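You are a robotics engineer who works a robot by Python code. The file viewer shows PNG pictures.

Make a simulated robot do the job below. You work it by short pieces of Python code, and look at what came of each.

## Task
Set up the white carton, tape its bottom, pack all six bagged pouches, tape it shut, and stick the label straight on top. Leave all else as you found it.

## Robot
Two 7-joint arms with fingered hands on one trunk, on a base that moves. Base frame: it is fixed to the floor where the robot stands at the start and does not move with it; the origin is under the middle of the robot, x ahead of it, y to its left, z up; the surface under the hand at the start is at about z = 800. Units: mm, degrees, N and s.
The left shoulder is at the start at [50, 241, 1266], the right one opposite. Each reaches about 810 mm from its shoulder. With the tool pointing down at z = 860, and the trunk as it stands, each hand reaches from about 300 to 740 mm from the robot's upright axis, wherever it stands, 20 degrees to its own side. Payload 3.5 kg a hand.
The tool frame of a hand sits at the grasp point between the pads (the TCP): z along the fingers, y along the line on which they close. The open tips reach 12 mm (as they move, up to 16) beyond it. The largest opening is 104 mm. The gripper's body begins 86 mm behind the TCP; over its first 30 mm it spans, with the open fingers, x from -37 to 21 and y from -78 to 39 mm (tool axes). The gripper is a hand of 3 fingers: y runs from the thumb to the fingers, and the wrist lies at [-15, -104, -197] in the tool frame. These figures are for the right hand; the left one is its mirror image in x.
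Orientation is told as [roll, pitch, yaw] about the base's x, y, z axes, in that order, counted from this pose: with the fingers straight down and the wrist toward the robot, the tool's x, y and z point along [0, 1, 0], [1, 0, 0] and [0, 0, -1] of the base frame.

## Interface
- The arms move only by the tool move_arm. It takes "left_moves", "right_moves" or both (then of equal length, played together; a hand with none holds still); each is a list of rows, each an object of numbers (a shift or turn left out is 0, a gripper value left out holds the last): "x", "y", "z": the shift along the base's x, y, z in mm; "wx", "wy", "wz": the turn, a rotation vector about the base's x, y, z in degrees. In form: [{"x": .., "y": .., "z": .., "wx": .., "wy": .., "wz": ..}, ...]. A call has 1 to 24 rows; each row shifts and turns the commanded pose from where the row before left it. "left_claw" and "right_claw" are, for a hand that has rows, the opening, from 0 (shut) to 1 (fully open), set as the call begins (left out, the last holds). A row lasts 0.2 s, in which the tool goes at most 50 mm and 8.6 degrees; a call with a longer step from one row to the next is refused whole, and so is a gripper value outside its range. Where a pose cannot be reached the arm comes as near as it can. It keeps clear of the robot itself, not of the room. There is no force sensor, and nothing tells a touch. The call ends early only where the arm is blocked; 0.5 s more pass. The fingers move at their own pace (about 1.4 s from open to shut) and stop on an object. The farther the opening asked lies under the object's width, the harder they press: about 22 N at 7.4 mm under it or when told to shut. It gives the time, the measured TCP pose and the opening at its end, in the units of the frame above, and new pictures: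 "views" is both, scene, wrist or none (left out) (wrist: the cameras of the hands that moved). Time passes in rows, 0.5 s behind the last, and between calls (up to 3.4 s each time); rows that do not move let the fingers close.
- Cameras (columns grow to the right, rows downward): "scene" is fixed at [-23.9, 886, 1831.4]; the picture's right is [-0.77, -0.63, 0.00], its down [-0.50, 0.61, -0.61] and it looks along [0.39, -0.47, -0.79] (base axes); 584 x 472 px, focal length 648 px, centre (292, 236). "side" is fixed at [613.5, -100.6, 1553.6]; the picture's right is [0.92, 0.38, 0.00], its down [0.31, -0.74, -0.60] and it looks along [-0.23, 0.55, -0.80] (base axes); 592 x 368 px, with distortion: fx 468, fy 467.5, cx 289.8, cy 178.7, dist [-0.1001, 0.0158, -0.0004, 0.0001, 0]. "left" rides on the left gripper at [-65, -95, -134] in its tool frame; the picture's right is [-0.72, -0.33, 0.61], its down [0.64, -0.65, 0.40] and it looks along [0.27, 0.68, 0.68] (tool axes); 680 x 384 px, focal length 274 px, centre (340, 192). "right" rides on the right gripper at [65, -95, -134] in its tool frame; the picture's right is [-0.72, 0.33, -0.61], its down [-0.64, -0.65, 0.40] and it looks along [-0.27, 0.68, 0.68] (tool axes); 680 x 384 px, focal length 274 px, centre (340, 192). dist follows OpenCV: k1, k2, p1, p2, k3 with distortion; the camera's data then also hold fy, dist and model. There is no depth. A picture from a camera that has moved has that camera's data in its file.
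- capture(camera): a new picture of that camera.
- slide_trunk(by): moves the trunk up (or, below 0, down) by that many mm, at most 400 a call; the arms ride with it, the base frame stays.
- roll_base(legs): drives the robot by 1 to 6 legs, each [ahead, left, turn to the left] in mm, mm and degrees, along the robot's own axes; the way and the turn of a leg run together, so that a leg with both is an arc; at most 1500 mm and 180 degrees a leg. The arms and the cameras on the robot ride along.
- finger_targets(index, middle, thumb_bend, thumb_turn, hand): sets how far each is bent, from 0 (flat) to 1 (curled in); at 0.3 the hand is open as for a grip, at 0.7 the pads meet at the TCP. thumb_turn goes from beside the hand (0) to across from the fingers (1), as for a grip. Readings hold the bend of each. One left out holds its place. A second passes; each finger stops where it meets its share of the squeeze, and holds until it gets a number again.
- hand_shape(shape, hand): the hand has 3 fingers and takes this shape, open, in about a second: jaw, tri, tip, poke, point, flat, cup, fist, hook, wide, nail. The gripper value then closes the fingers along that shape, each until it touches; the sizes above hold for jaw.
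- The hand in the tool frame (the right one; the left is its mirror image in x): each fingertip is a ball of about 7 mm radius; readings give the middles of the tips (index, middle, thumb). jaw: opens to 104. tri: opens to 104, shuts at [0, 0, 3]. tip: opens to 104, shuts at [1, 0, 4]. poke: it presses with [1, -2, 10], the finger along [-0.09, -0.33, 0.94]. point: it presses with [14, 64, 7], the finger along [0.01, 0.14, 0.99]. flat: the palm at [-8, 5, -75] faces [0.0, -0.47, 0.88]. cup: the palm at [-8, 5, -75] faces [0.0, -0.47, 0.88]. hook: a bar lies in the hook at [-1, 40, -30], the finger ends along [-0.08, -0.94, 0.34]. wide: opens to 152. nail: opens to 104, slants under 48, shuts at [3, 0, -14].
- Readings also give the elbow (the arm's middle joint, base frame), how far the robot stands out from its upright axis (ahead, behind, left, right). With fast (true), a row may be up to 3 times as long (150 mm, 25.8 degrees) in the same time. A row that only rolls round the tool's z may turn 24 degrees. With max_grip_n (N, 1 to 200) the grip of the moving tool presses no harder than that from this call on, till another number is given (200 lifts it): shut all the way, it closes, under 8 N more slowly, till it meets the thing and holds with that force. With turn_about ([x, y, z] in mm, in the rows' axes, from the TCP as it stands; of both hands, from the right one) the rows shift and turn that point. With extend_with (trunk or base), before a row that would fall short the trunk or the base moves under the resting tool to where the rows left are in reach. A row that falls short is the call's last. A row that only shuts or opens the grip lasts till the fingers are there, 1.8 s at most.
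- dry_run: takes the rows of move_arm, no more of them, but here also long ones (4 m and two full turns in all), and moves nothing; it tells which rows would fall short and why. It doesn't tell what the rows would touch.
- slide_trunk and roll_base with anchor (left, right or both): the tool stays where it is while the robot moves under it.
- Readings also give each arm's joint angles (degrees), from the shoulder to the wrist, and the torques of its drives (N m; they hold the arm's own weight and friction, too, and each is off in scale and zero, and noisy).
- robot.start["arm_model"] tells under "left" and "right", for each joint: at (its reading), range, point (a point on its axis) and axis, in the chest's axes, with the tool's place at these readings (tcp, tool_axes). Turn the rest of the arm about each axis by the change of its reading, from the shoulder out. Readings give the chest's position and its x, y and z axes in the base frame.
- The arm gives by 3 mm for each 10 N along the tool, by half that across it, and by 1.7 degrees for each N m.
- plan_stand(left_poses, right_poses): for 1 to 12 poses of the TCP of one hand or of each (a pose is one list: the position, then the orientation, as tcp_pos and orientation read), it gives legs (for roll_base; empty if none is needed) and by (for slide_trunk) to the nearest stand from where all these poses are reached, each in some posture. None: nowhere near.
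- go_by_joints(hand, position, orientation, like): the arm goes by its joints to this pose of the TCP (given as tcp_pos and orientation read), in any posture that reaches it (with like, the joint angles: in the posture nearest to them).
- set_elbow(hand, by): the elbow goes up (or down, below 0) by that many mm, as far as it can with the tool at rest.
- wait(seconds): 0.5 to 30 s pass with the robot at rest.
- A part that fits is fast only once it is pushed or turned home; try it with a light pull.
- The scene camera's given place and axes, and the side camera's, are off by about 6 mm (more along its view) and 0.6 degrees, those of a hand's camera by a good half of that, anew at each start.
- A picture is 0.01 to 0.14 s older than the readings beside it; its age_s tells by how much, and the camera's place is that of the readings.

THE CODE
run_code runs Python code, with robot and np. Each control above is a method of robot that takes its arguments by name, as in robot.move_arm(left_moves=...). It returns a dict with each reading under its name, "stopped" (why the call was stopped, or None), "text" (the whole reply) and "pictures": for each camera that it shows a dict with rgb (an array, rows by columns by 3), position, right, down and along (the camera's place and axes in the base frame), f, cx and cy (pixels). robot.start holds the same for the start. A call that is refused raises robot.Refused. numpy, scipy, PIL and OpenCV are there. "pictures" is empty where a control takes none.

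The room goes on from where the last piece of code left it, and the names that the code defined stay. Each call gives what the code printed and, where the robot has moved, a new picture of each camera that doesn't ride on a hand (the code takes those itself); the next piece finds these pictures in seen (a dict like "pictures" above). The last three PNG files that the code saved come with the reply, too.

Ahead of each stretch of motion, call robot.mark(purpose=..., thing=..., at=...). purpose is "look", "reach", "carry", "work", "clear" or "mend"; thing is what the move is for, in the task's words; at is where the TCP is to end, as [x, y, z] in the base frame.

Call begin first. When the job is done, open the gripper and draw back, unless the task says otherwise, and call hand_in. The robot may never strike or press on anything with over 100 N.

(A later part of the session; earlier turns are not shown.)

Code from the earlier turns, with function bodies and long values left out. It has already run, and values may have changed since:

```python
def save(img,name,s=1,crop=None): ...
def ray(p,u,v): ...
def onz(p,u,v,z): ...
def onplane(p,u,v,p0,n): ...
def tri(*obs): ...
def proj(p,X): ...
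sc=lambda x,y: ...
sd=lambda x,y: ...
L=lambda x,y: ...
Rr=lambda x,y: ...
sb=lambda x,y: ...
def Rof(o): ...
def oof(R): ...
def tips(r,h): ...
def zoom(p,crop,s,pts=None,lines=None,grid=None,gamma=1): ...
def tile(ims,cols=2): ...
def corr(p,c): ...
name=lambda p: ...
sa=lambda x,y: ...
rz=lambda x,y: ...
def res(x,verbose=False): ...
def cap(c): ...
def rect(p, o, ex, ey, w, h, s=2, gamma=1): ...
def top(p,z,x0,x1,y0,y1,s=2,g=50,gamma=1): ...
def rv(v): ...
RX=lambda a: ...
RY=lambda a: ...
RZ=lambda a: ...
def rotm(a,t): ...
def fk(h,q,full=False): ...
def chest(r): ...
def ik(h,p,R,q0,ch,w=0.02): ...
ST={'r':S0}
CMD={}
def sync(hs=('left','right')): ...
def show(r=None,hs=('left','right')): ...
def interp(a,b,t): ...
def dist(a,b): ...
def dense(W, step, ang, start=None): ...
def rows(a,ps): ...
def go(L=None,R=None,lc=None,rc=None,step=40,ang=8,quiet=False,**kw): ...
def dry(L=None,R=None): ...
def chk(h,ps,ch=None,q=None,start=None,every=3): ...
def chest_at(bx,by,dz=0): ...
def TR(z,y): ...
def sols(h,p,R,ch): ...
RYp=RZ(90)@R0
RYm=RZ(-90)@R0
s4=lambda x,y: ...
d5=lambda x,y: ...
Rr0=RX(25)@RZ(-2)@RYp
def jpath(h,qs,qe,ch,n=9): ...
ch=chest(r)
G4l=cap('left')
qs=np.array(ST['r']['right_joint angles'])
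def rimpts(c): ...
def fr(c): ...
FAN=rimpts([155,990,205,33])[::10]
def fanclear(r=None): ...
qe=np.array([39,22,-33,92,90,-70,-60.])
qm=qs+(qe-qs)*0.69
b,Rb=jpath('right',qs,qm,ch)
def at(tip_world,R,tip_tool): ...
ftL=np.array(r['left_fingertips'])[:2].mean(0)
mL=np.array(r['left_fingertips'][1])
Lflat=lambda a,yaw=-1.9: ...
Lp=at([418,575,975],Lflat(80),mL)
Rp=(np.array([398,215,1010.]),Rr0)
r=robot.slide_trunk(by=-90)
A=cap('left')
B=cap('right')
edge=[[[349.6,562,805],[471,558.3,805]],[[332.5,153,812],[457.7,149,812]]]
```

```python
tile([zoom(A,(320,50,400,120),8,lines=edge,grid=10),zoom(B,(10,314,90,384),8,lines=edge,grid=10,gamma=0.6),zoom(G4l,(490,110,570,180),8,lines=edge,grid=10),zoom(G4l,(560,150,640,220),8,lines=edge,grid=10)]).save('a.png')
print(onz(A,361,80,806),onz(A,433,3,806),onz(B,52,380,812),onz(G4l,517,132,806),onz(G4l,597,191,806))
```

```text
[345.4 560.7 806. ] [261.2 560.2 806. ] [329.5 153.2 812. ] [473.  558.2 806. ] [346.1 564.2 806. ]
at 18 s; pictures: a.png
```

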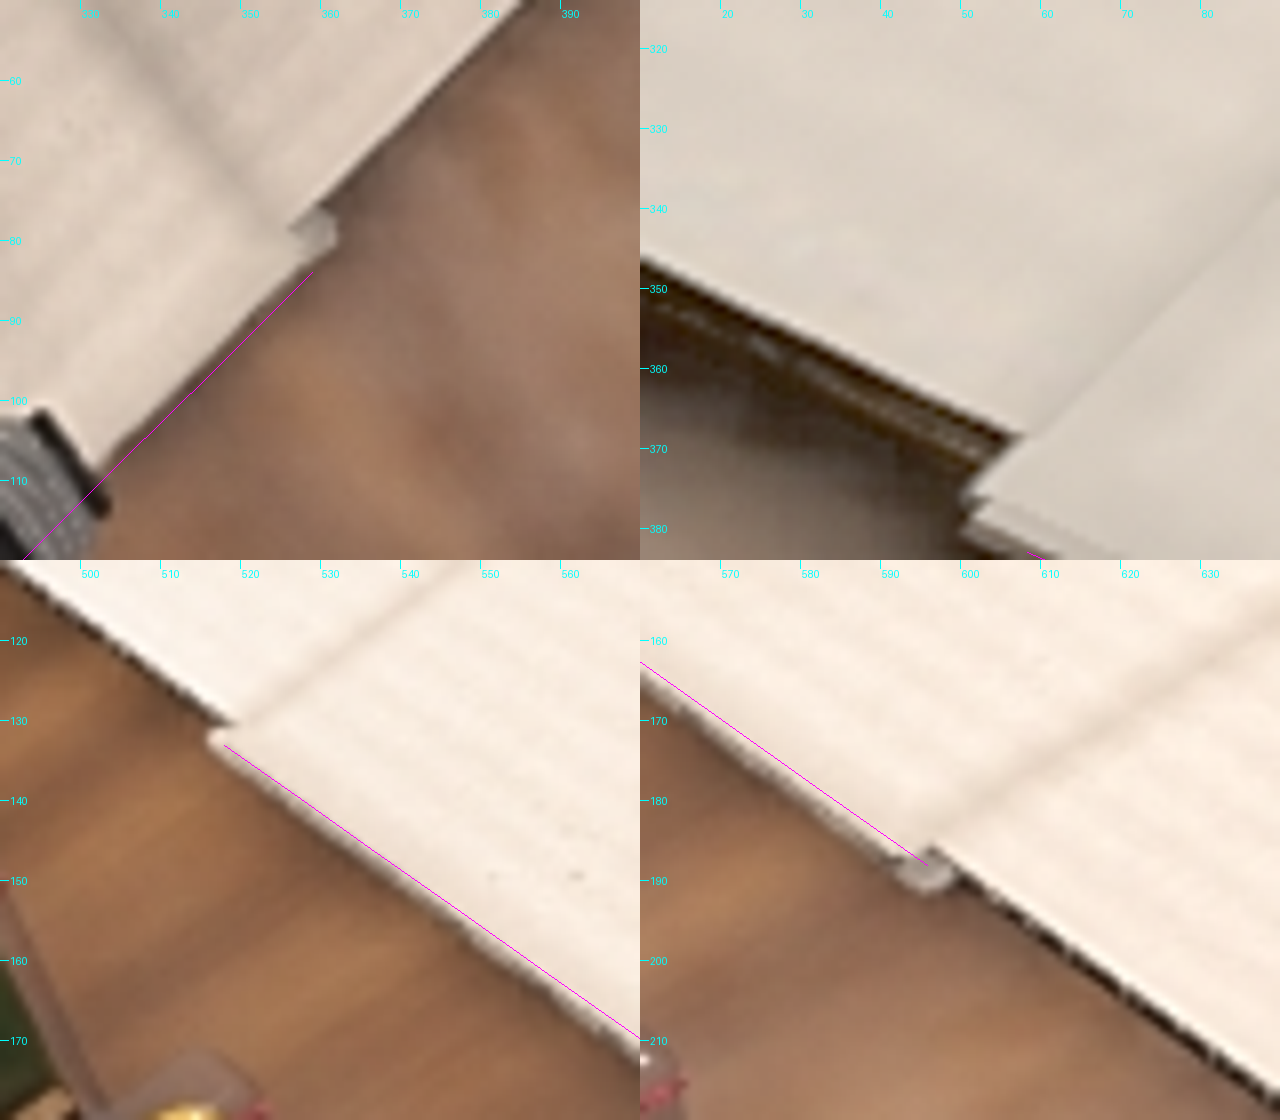

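```python
mL=np.array(ST['r']['left_fingertips'][1]);tR=np.array(ST['r']['right_fingertips'][2]);print(mL,tR)
robot.mark(purpose='reach',thing='white carton',at=[400,158,824])
go([at([416,573,840],Lflat(76),mL),at([416,572,811],Lflat(76),mL)],[at([400,137,840],Rr0,tR),at([400,136,811],Rr0,tR)],step=[40,15]);print(fanclear());print(tips(ST['r'],'left'),tips(ST['r'],'right'))
A=cap('left');B=cap('right');C=cap('side')
zoom(A,(0,0,680,384),2,lines=edge).save('a.png');zoom(B,(160,150,420,384),4,gamma=0.7).save('b.png');tile([zoom(C,(270,70,370,170),7),zoom(C,(170,230,270,330),7)]).save('c.png')
```

```text
[ 10.4 106.1 -19.4] [  0.1 -25.9   3.3]
t 20.4 stopped: None base [-43.9, 321.9, 0.1] chest [-9.3, 322.4, 1259.6]
  left [387.6 656.5 870.9] [20.8, 45.3, -72.8] gap 0.0 bend [0.01, 0.0, 0.71, 0.0] err [ 0.7 -0.6 -0.6] [-0.3  0.1  0.2] 
    q [36.3, 46.0, -48.7, 108.4, 35.3, -92.3, -41.3] tq [9.61, 4.7, 5.08, 2.95, -0.2, -0.02, -0.07] elb [144.6, 764.8, 1078.0]
  right [399.9 159.8 826. ] [0.9, -25.0, 87.7] gap 34.9 bend [0.56, 0.56, 0.57, 1.0] err [-1.1  1.7  1.1] [ 0.  -0.  -0.1] 
    q [28.6, 30.5, -27.8, 69.7, 100.3, -74.4, -90.4] tq [10.42, 3.44, 2.87, 4.01, 0.7, -0.06, 0.13] elb [143.2, -61.3, 1022.0]
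107
[[393.3 576.9 815.6]
 [417.  571.2 810.8]
 [353.6 582.5 852.5]] [[394.9 184.4 832.8]
 [412.2 183.6 831.9]
 [398.9 137.7 812.1]]
at 20 s; pictures: scene, side, a.png, b.png, c.png
```

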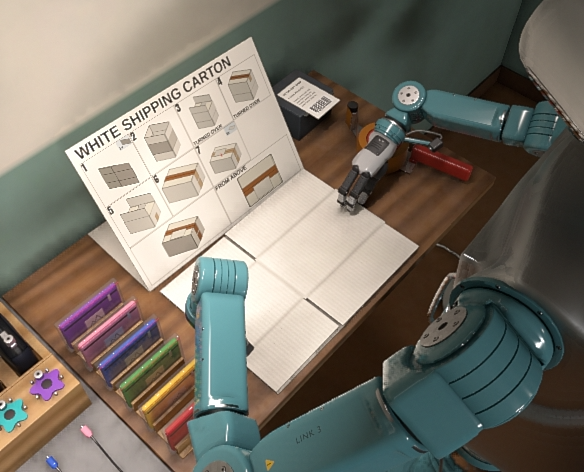

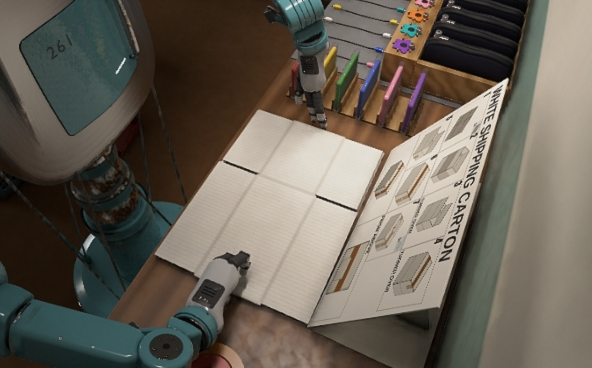

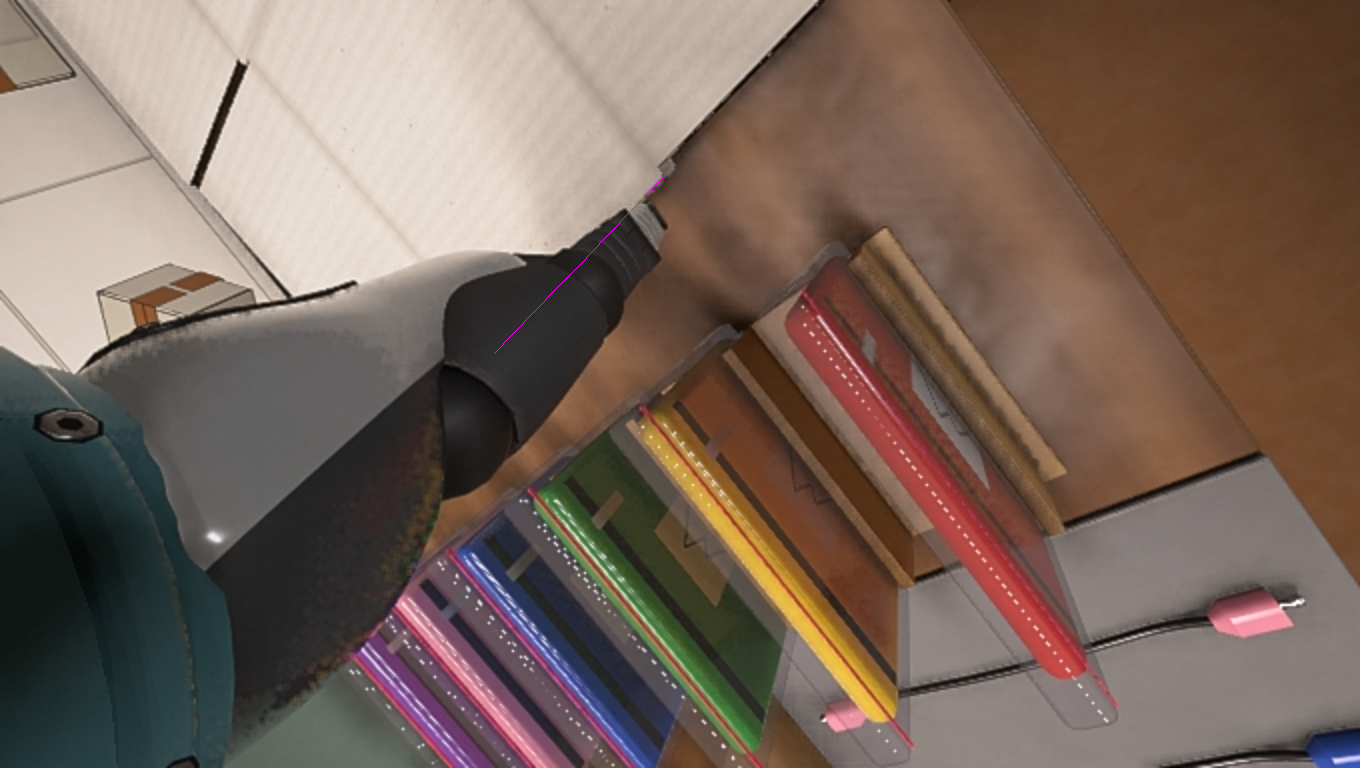

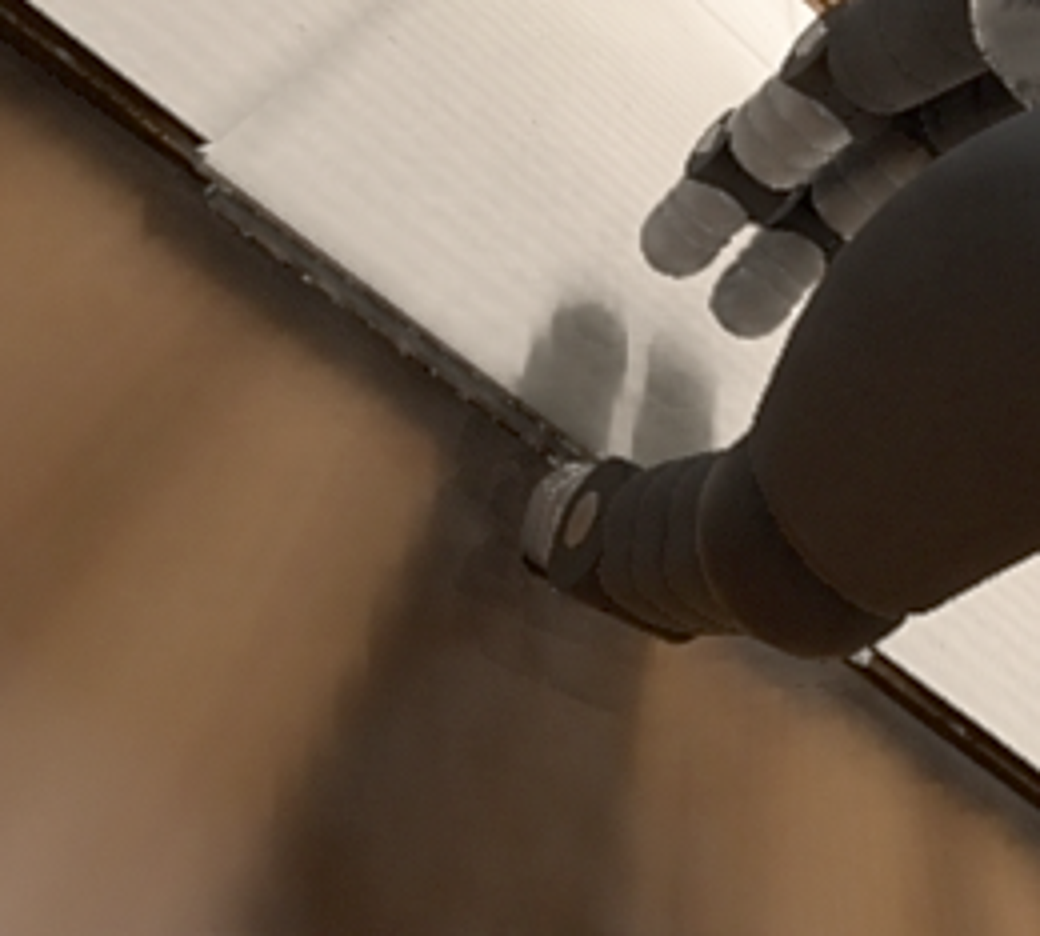

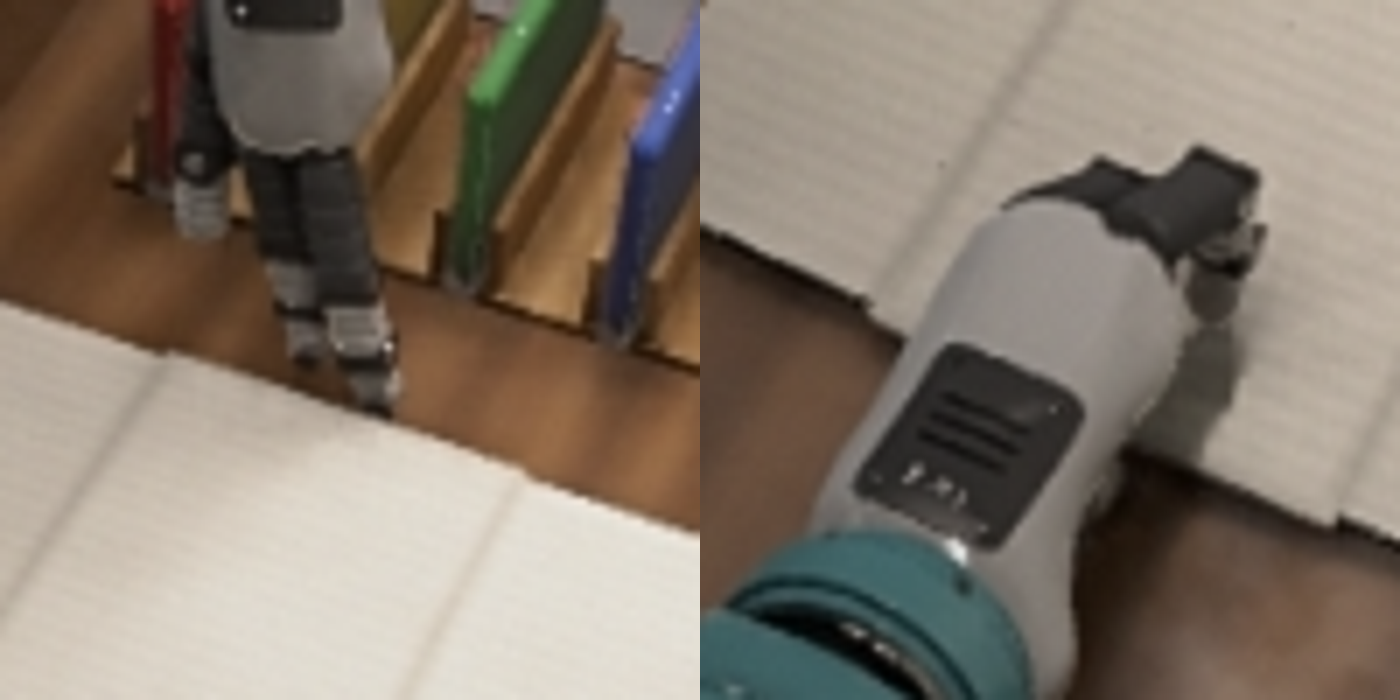

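```python
robot.mark(purpose='work',thing='white carton',at=[400,168,822])
go([at([416,571,808],Lflat(76),mL),at([416,564,808],Lflat(76),mL)],[at([400,137,808],Rr0,tR),at([400,146,808],Rr0,tR)],step=5);print(tips(ST['r'],'left'),tips(ST['r'],'right'))
A=cap('left');B=cap('right');C=cap('side')
zoom(B,(100,50,420,384),3,gamma=0.7,lines=edge).save('b.png');tile([zoom(C,(270,70,370,170),7,lines=edge),zoom(C,(170,230,270,330),7,lines=edge)]).save('c.png')
```

```text
t 21.5 stopped: None base [-43.9, 321.9, 0.1] chest [-9.6, 322.5, 1259.6]
  left [387.7 647.7 867.9] [20.9, 45.3, -72.5] gap 0.0 bend [0.01, 0.02, 0.71, 0.0] err [ 0.8 -1.4 -0.6] [-0.3  0.   0.4] 
    q [36.5, 44.7, -49.3, 108.0, 34.4, -92.8, -40.7] tq [9.22, 2.87, 4.52, 3.39, 0.28, 0.4, -0.03] elb [144.0, 760.4, 1070.9]
  right [400.3 168.9 822.9] [0.9, -24.9, 87.6] gap 39.3 bend [0.56, 0.56, 0.53, 1.0] err [-0.7  0.8  1. ] [-0.1 -0.  -0.2] 
    q [28.8, 29.5, -28.3, 69.9, 99.4, -73.5, -89.7] tq [9.53, 1.9, 2.19, 3.83, 0.74, 0.09, 0.12] elb [145.7, -53.3, 1019.4]
[[393.8 568.1 812.6]
 [418.1 566.2 807.8]
 [354.  573.6 849.5]] [[395.4 193.5 829.7]
 [412.6 192.7 828.8]
 [399.4 144.5 808.6]]
at 22 s; pictures: scene, side, b.png, c.png
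```

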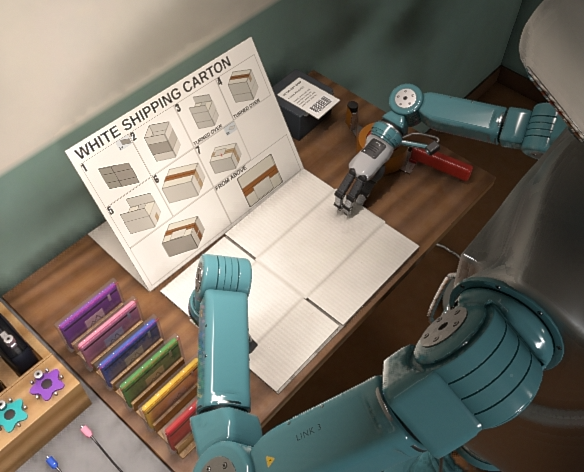

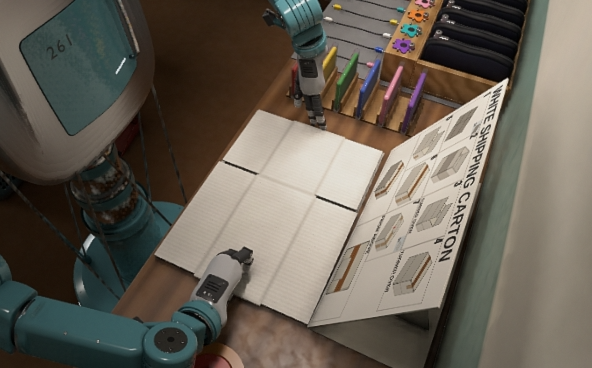

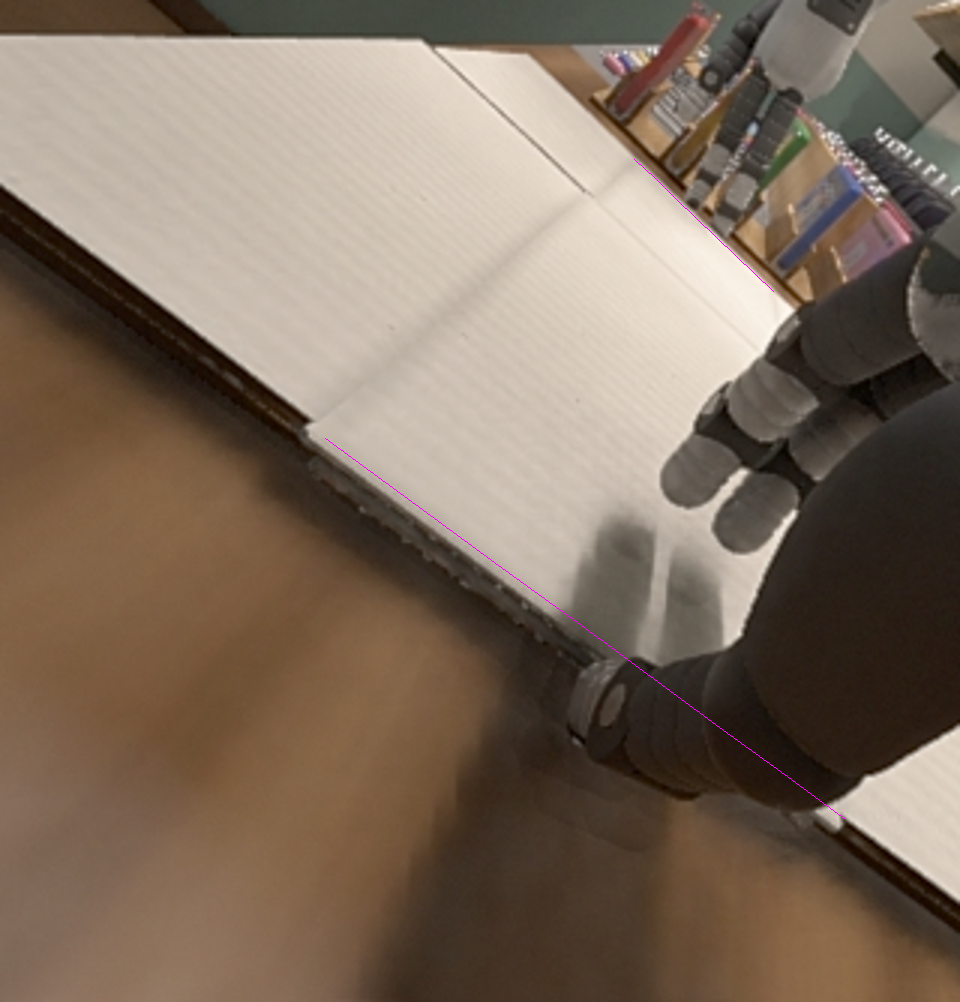

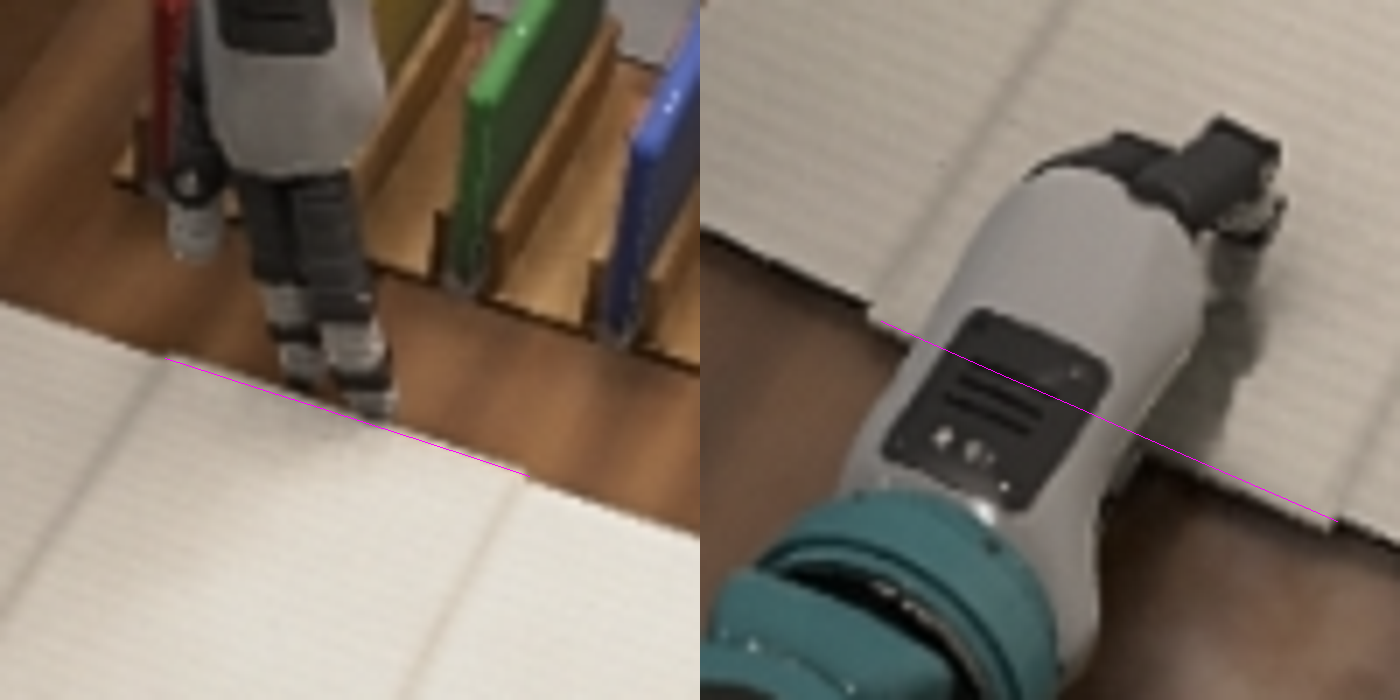

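```python
cy=RZ(-1.9)
def openpose(th,shift,pre=3,tilt=25,la=76):
    t=np.radians(th);t0=np.radians(2.3)
    dR=cy@np.array([0,pre+170*(np.cos(t0)-np.cos(t))-shift,170*(np.sin(t)-np.sin(t0))])
    return at(np.array([416,564,808])+cy@np.array([0,-shift,0]),Lflat(la),mL),at(np.array([400,146,808])+dR,RZ(-2)@RX(tilt)@RYp,tR)
W=[openpose(t,0) for t in (2.3,6,10,15,20,25)]
robot.mark(purpose='work',thing='white carton',at=[float(v) for v in W[-1][1][0]])
go([w[0] for w in W],[w[1] for w in W],step=16);print(tips(ST['r'],'left'),tips(ST['r'],'right'))
B=cap('right');zoom(B,(0,0,680,384),2,gamma=0.7).save('b.png');zoom(cap('scene'),(130,140,450,420),4).save('a.png')
```

```text
t 23.3 stopped: None base [-43.9, 321.9, 0.1] chest [-9.7, 322.0, 1259.6]
  left [387.  652.3 869. ] [21.4, 46.1, -71.9] gap 0.0 bend [0.01, 0.04, 0.71, 0.0] err [0.1 3.2 0.5] [ 0.6 -0.1  0.7] 
    q [36.6, 44.9, -49.4, 107.9, 34.0, -93.2, -40.5] tq [8.01, 0.09, 3.66, 5.3, 1.47, 1.57, -0.02] elb [144.3, 762.6, 1072.8]
  right [401.9 183.2 886.7] [-0.1, -24.6, 88.1] gap 37.6 bend [0.56, 0.56, 0.54, 1.0] err [ 0.4 -3.6 -0.3] [-0.4 -0.1  0.1] 
    q [29.2, 32.8, -27.4, 84.1, 97.9, -72.8, -76.7] tq [10.44, -1.17, 2.01, 5.34, 2.03, 0.47, 0.16] elb [140.9, -67.0, 1027.4]
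[[393.5 573.6 812.5]
 [416.8 573.9 808.9]
 [353.7 578.3 849.4]] [[396.8 207.9 893.3]
 [414.1 207.  892.6]
 [401.4 157.4 871. ]]
at 23 s; pictures: scene, side, b.png, a.png
```

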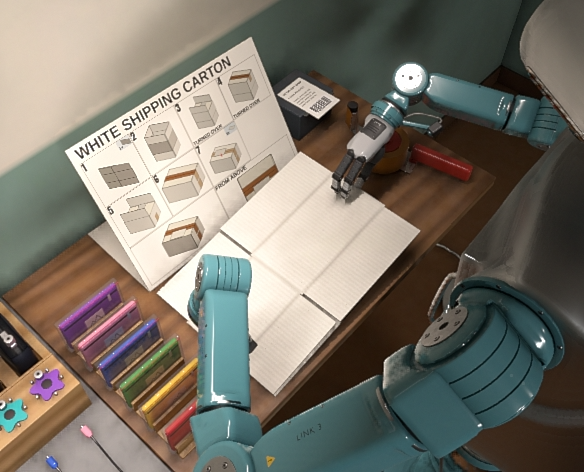

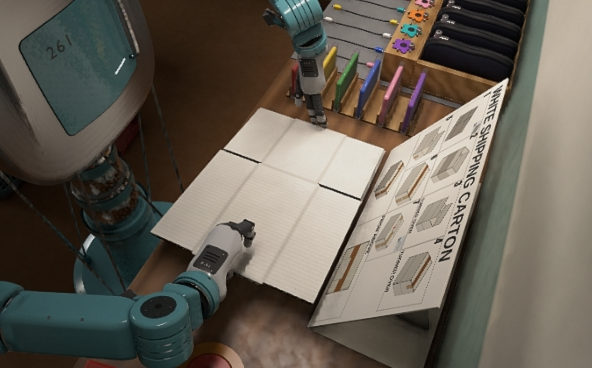

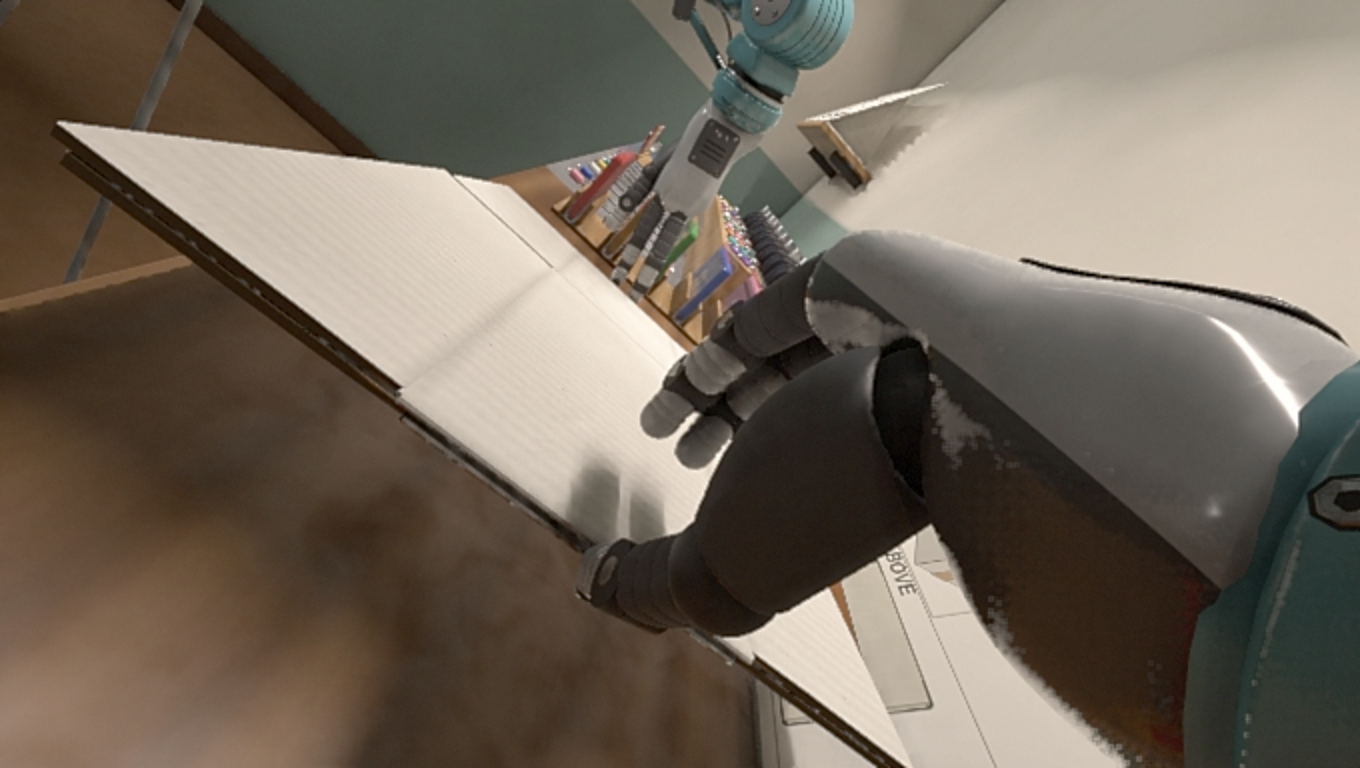

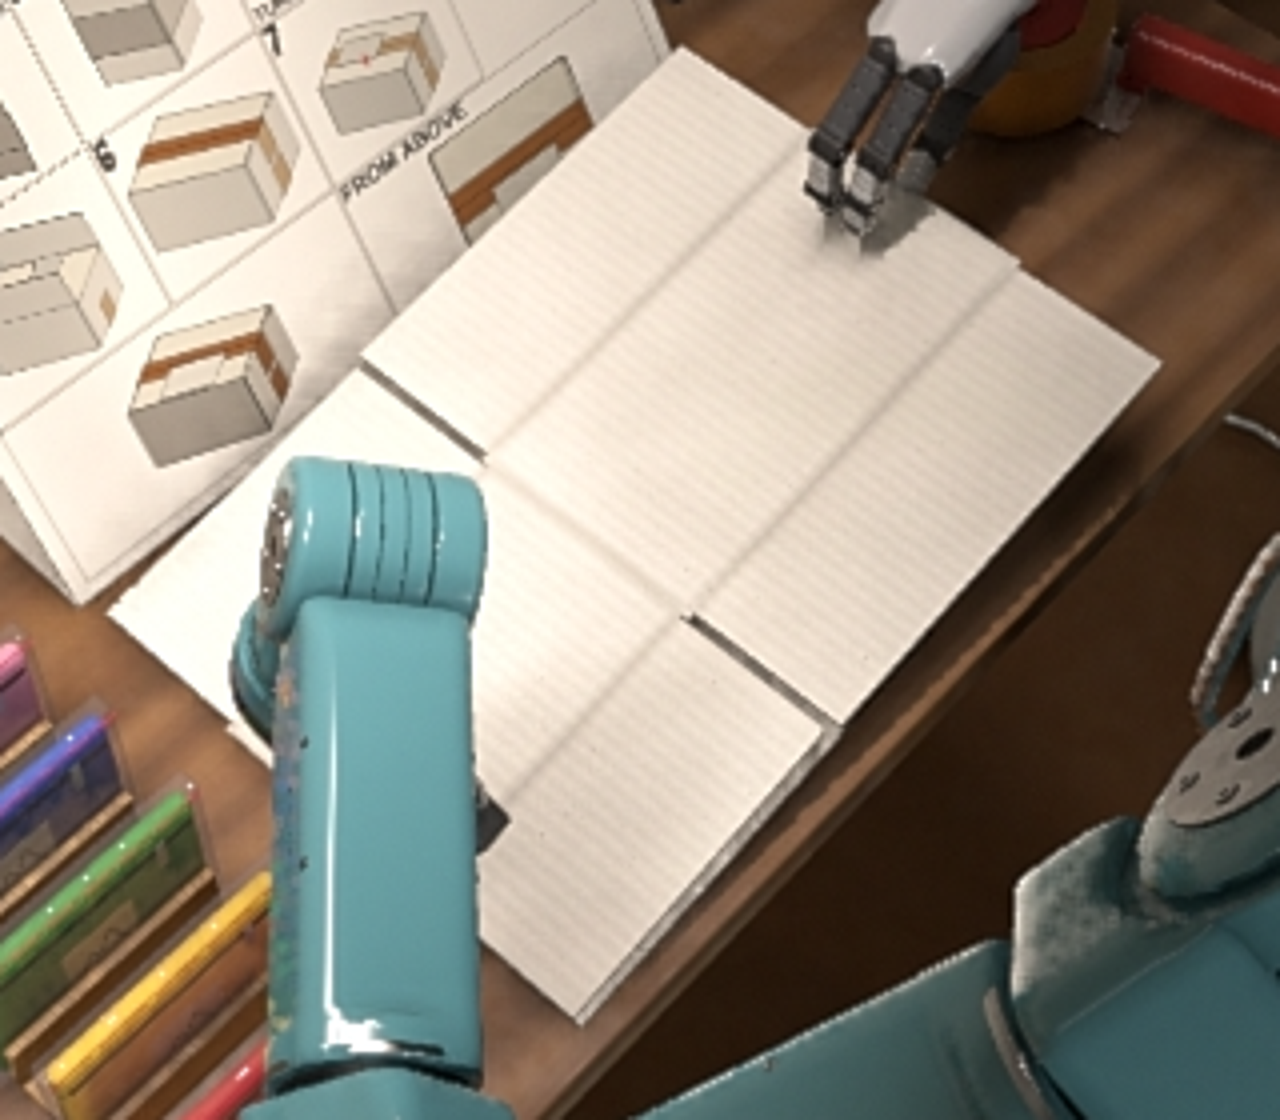

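```python
W=[openpose(t,0) for t in (29,33,37)]
robot.mark(purpose='work',thing='white carton',at=[float(v) for v in W[-1][1][0]])
go([w[0] for w in W],[w[1] for w in W],step=16);print(tips(ST['r'],'left'),tips(ST['r'],'right'))
B=cap('right');zoom(B,(0,0,680,384),2,gamma=0.7).save('b.png');zoom(cap('left'),(0,0,680,384),2).save('a.png')
```

```text
t 24.4 stopped: None base [-43.9, 322.0, 0.1] chest [-9.8, 322.7, 1259.6]
  left [388.5 654.5 868.9] [21.6, 46.2, -71.5] gap 96.1 bend [0.0, 0.0, 0.71, 0.0] err [1.6 5.4 0.4] [ 0.7 -0.2  0.9] 
    q [36.7, 45.0, -49.3, 107.8, 33.8, -93.4, -40.4] tq [7.25, -1.92, 3.02, 5.91, 2.36, 2.17, 0.01] elb [142.8, 763.6, 1070.6]
  right [402.9 201.7 919.4] [-0.2, -24.4, 88.1] gap 35.3 bend [0.56, 0.56, 0.58, 1.0] err [ 0.8 -3.4  2. ] [-0.6 -0.2  0. ] 
    q [31.0, 32.9, -28.1, 89.9, 96.2, -72.3, -69.2] tq [8.74, -1.52, 0.82, 4.42, 1.4, 0.87, 0.12] elb [146.8, -67.0, 1033.5]
[[394.4 568.4 814.7]
 [420.3 570.6 807.7]
 [355.5 580.4 849. ]] [[397.8 226.4 925.9]
 [415.1 225.5 925.3]
 [403.  181.9 907.3]]
at 25 s; pictures: scene, side, b.png, a.png
```

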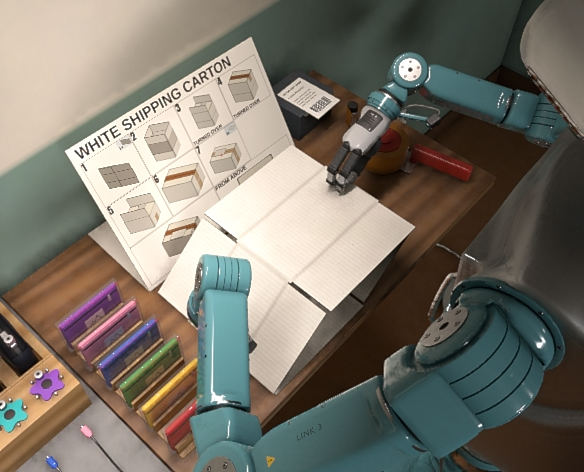

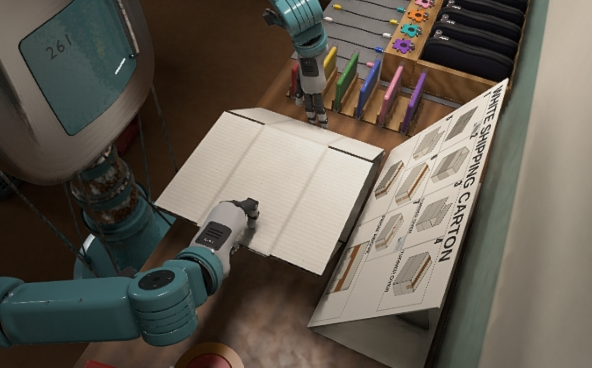

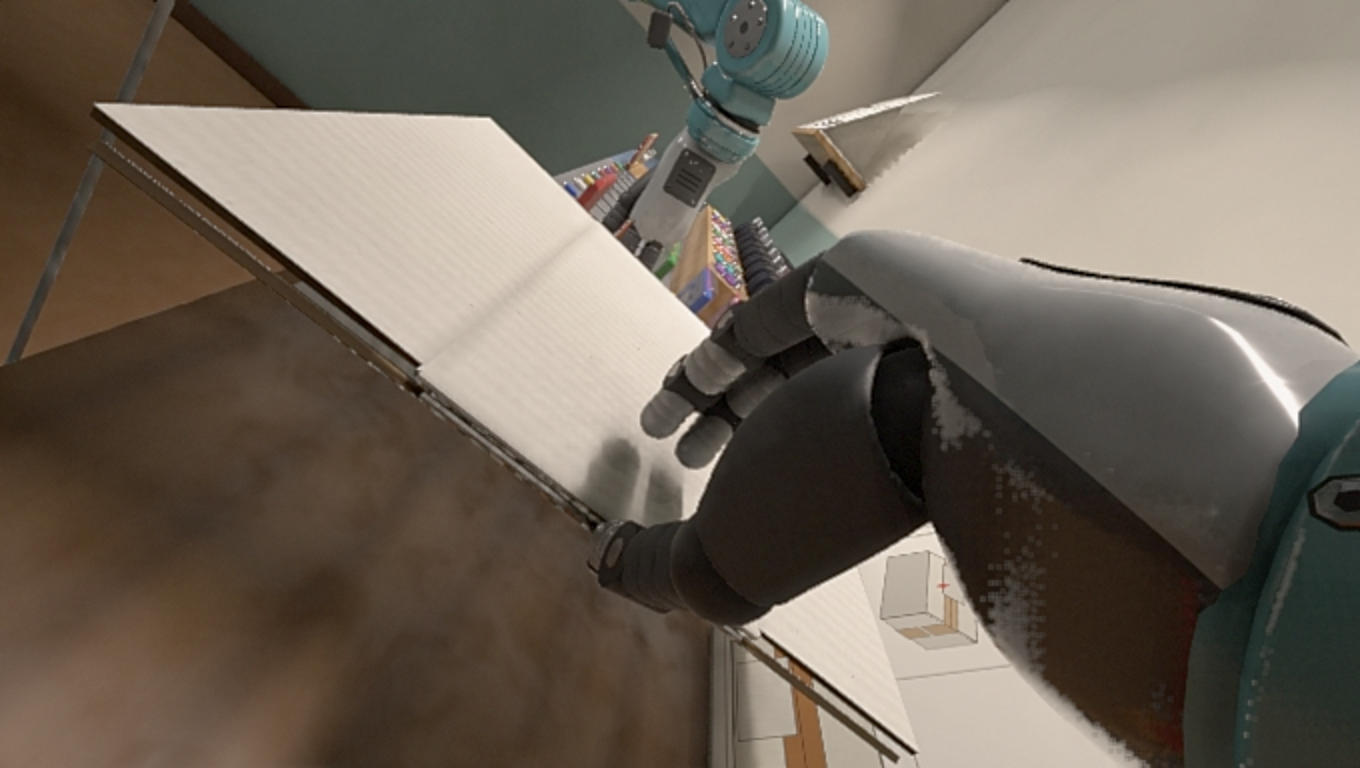

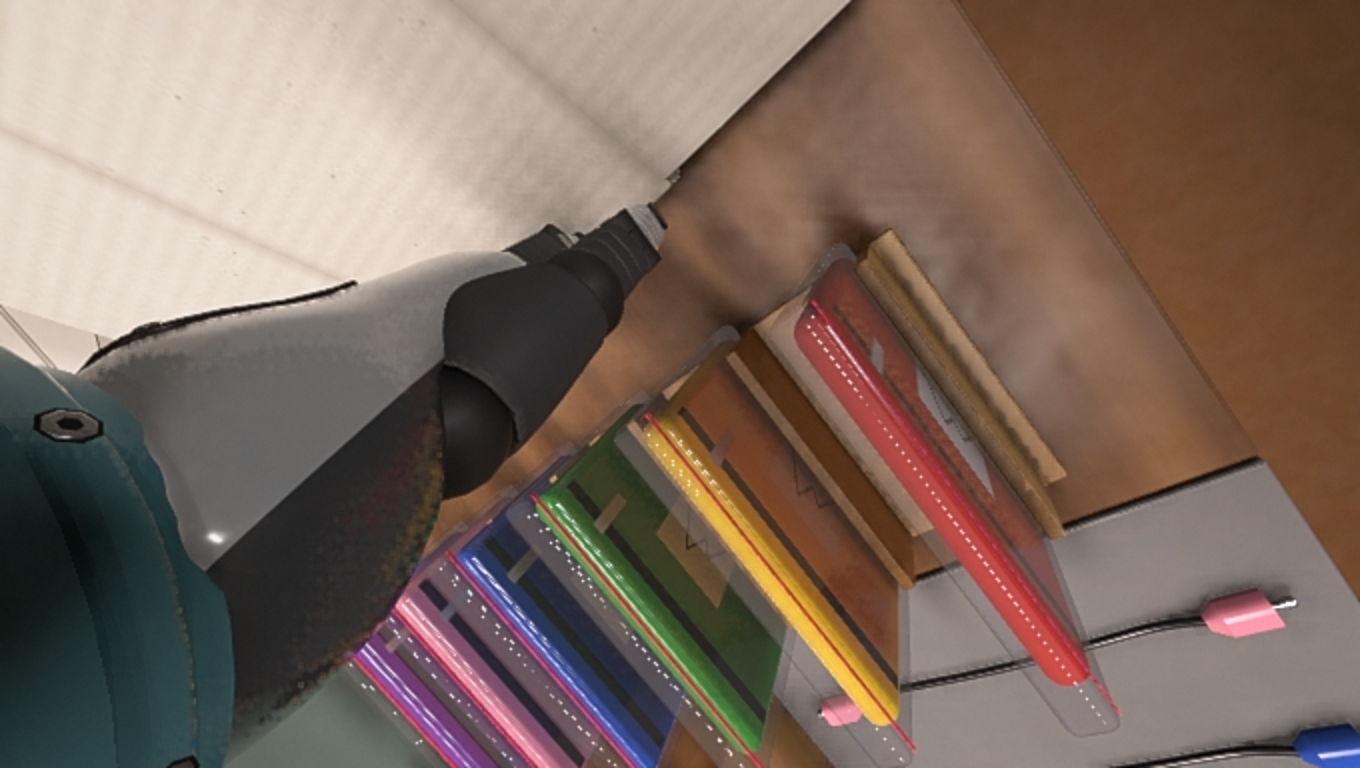

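```python
def openpose2(th):
    t=np.radians(th);I=lambda xs,ys:float(np.interp(th,xs,ys))
    shift=I([37,80],[0,90]);la=I([42,100],[76,50]);tilt=I([40,85],[25,33]);d=I([37,50,80],[0,5,19])
    ytip=564-shift
    yL=ytip+I([37,60,90,110],[-5,-4,-8,-11])
    Cy=yL-241-171*np.cos(t);Cz=800+171*np.sin(t)+I([37,90],[3,1])
    ty=Cy+d/np.tan(t)-8/np.sin(t)+I([37,60,90],[14,9,4]);tz=Cz-d
    x=400+(ty-146)*np.sin(np.radians(1.9))
    return at([416-shift*0.033,ytip,808.5],Lflat(la),mL),at([x,ty,tz],RZ(-2)@RX(tilt)@RYp,tR)
for t in (37,45,60,75,90,100,110):
    w=openpose2(t);print(t,w[0][0]+w[0][1]@mL,w[1][0]+w[1][1]@tR,w[1][0]+w[1][1]@[0,25,4.5])
print(CMD['right'][0]+CMD['right'][1]@tR)
W=[openpose2(t) for t in (44,51,58,65,72,79,86)]
robot.mark(purpose='work',thing='white carton',at=[float(v) for v in W[-1][1][0]])
go([w[0] for w in W],[w[1] for w in W],step=20);print(tips(ST['r'],'left'),tips(ST['r'],'right'),fanclear())
B=cap('right');zoom(B,(0,0,680,384),2,gamma=0.7).save('b.png');zoom(cap('scene'),(130,140,450,420),4).save('a.png')
```

```text
37 [416.  564.  808.5] [401.2 182.1 905.9] [402.9 228.7 926.3]
45 [415.4 547.3 808.5] [401.3 184.7 920.5] [403.  231.  941.7]
60 [414.4 515.9 808.5] [401.5 190.7 940.6] [403.2 236.  963.8]
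75 [413.4 484.5 808.5] [401.7 195.9 950.1] [403.3 240.  975.4]
90 [413.  474.  808.5] [402.5 221.  953. ] [404.1 264.3 979.7]
100 [413.  474.  808.5] [403.3 245.7 950.4] [404.9 289.  977.1]
110 [413.  474.  808.5] [404.1 269.1 942.7] [405.7 312.4 969.4]
[401.2 183.1 903.5]
t 26.7 stopped: None base [-43.9, 321.9, 0.1] chest [-9.7, 322.5, 1259.5]
  left [383.5 575.  834.9] [14.0, 27.5, -76.8] gap 0.2 bend [0.0, 0.0, 0.71, 0.0] err [-0.9  0.5 -2.1] [0.8 0.1 0.3] 
    q [31.4, 41.0, -44.6, 105.6, 43.5, -80.4, -40.7] tq [9.19, 2.99, 5.28, 5.12, 0.81, 1.05, -0.05] elb [134.3, 747.5, 1051.9]
  right [403.2 232.8 972.7] [-0.5, -33.4, 87.9] gap 36.6 bend [0.56, 0.54, 0.56, 1.0] err [0.2 1.3 3.1] [ 0.4 -0.4 -0.4] 
    q [31.2, 30.6, -24.9, 93.9, 101.0, -71.2, -66.1] tq [7.74, 1.94, 2.02, 2.76, -0.01, 0.0, -0.01] elb [153.4, -61.2, 1031.8]
[[387.5 478.7 809.3]
 [411.7 462.8 810.9]
 [349.6 499.  841.5]] [[398.2 256.2 982.9]
 [414.9 258.2 983.1]
 [401.1 213.5 956.5]] 108
at 27 s; pictures: scene, side, b.png, a.png
```

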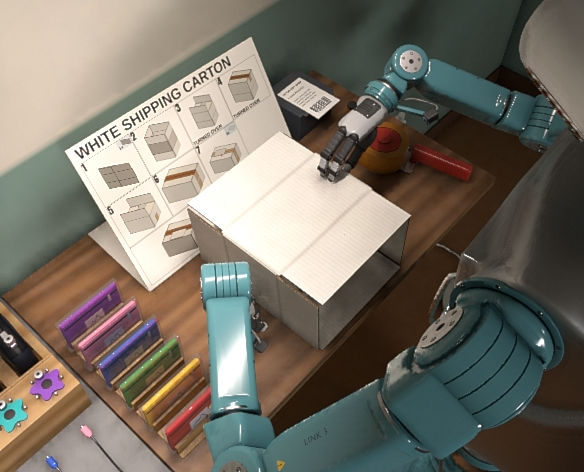

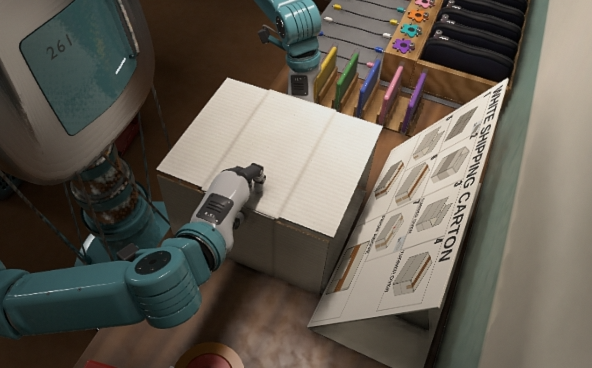

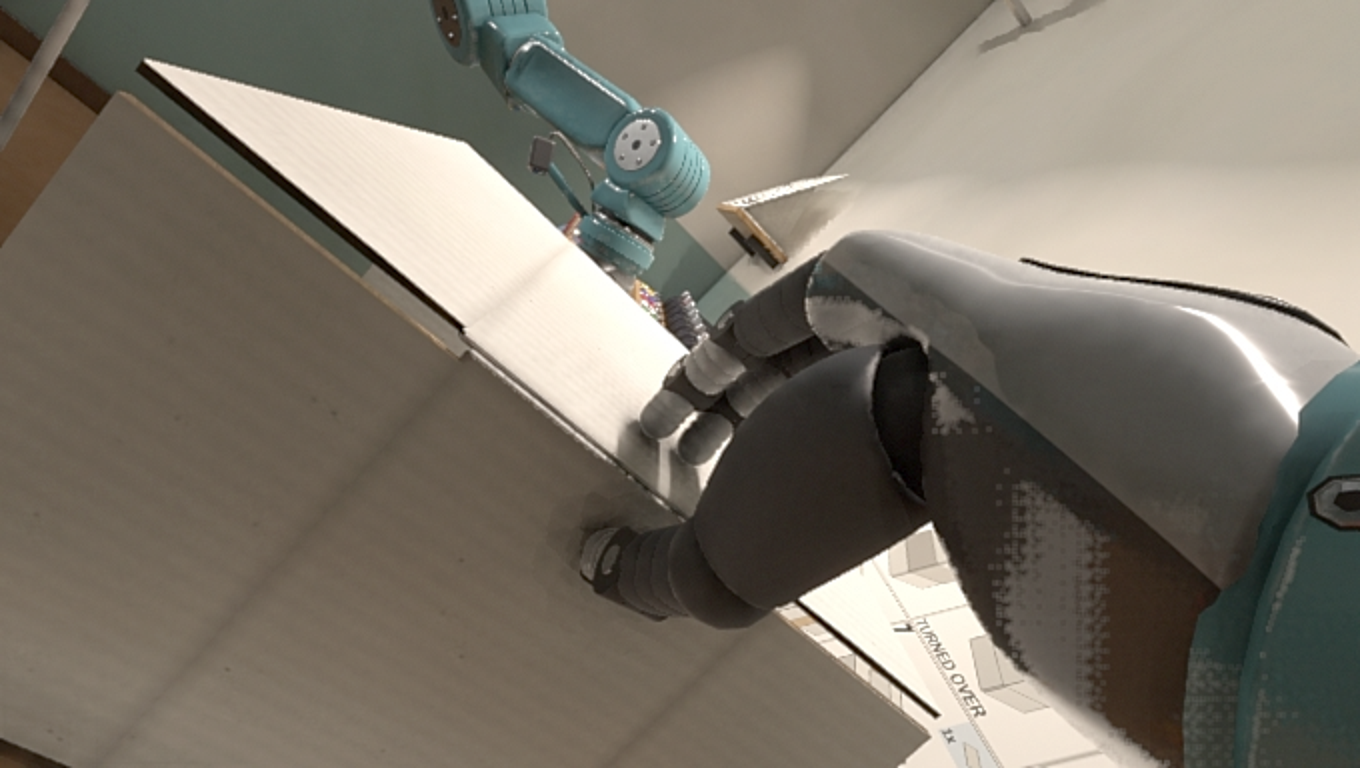

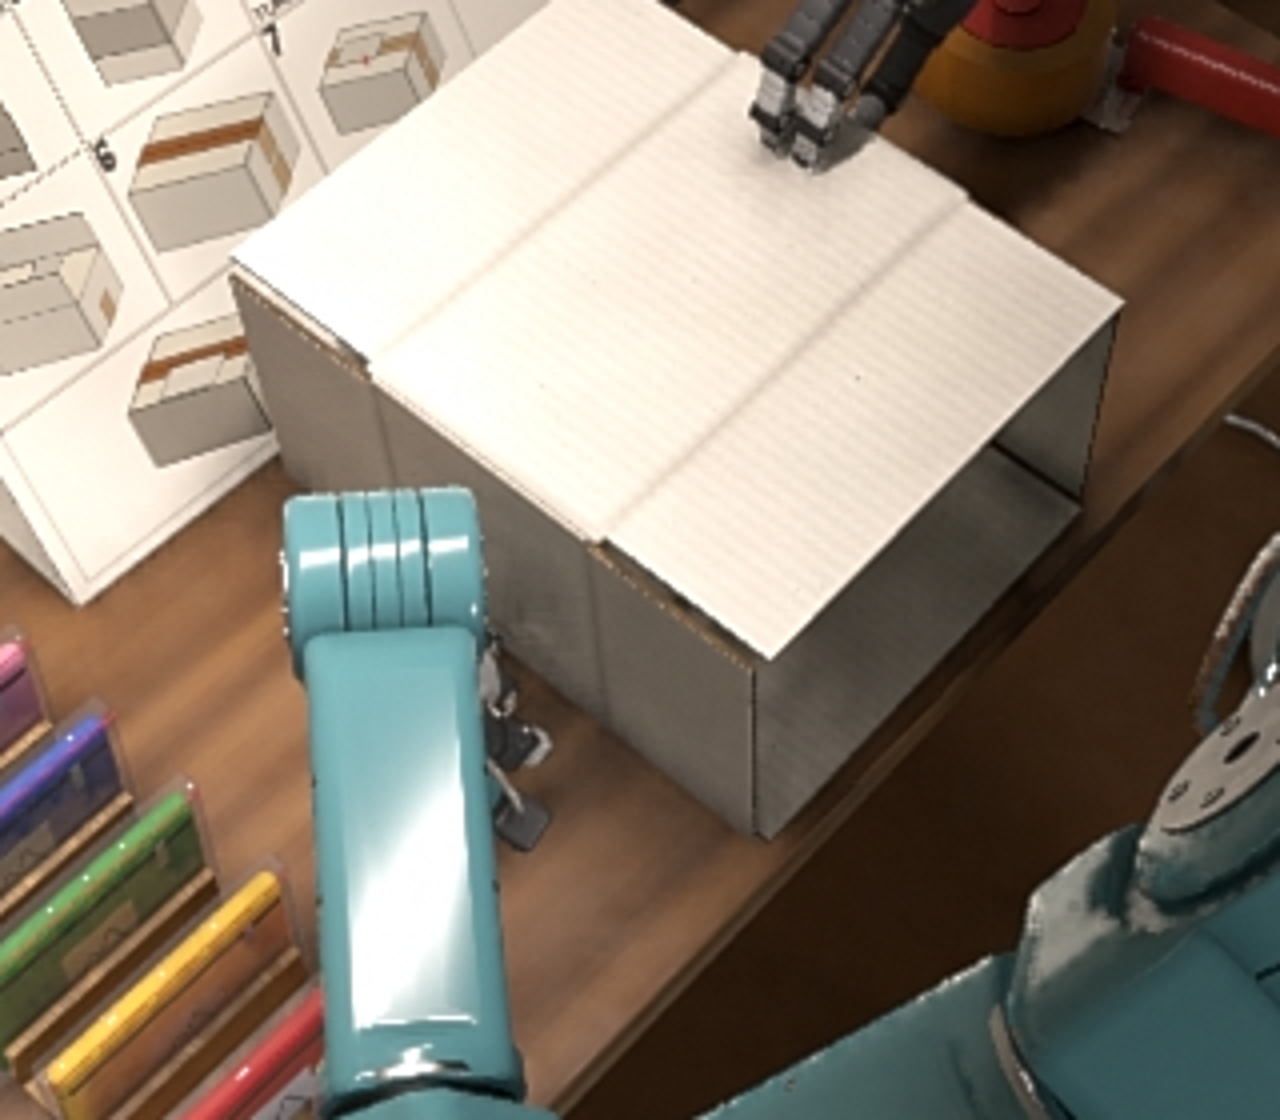

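```python
S=cap('scene');C=cap('side');A=cap('left')
zoom(C,(140,60,400,310),5,grid=20).save('a.png');zoom(A,(0,0,680,384),2).save('b.png')
s4=lambda x,y:(S,130+x/4,140+y/4)
print('bottom nl',onz(*s4(768,840),801),'bottom nr',onz(*s4(1079,511),803),'crease bl',onz(*s4(608,730),801))
for z in (970,974): print(z,'top nl',onz(*s4(768,657),z),'top nr',onz(*s4(1125,301),z),'top fl',onz(*s4(231,258),z),'cr nl',onz(*s4(597,545),z),'cr fl',onz(*s4(370,376),z),'cr nr',onz(*s4(966,192),z),'cr fr',onz(*s4(742,52),z))
print(ST['r']['left_fingertips'])
```

```text
bottom nl [257.2 450.7 801. ] bottom nr [249.2 220.6 803. ] crease bl [345.7 453.9 801. ]
970 top nl [259.  461.7 970. ] top nr [250.3 227.6 970. ] top fl [555.5 454.1 970. ] cr nl [342.  464.9 970. ] cr fl [467.2 461.8 970. ] cr nr [337.1 221.4 970. ] cr fr [463.9 218.7 970. ]
974 top nl [257.7 463.7 974. ] top nr [249.  230.6 974. ] top fl [552.8 456.1 974. ] cr nl [340.3 466.8 974. ] cr fl [464.9 463.8 974. ] cr nr [335.4 224.5 974. ] cr fr [461.7 221.8 974. ]
[[-12.5, 95.8, -24.8], [9.5, 113.7, -30.7], [-40.1, 55.7, -47.5]]
at 27 s; pictures: a.png, b.png
```

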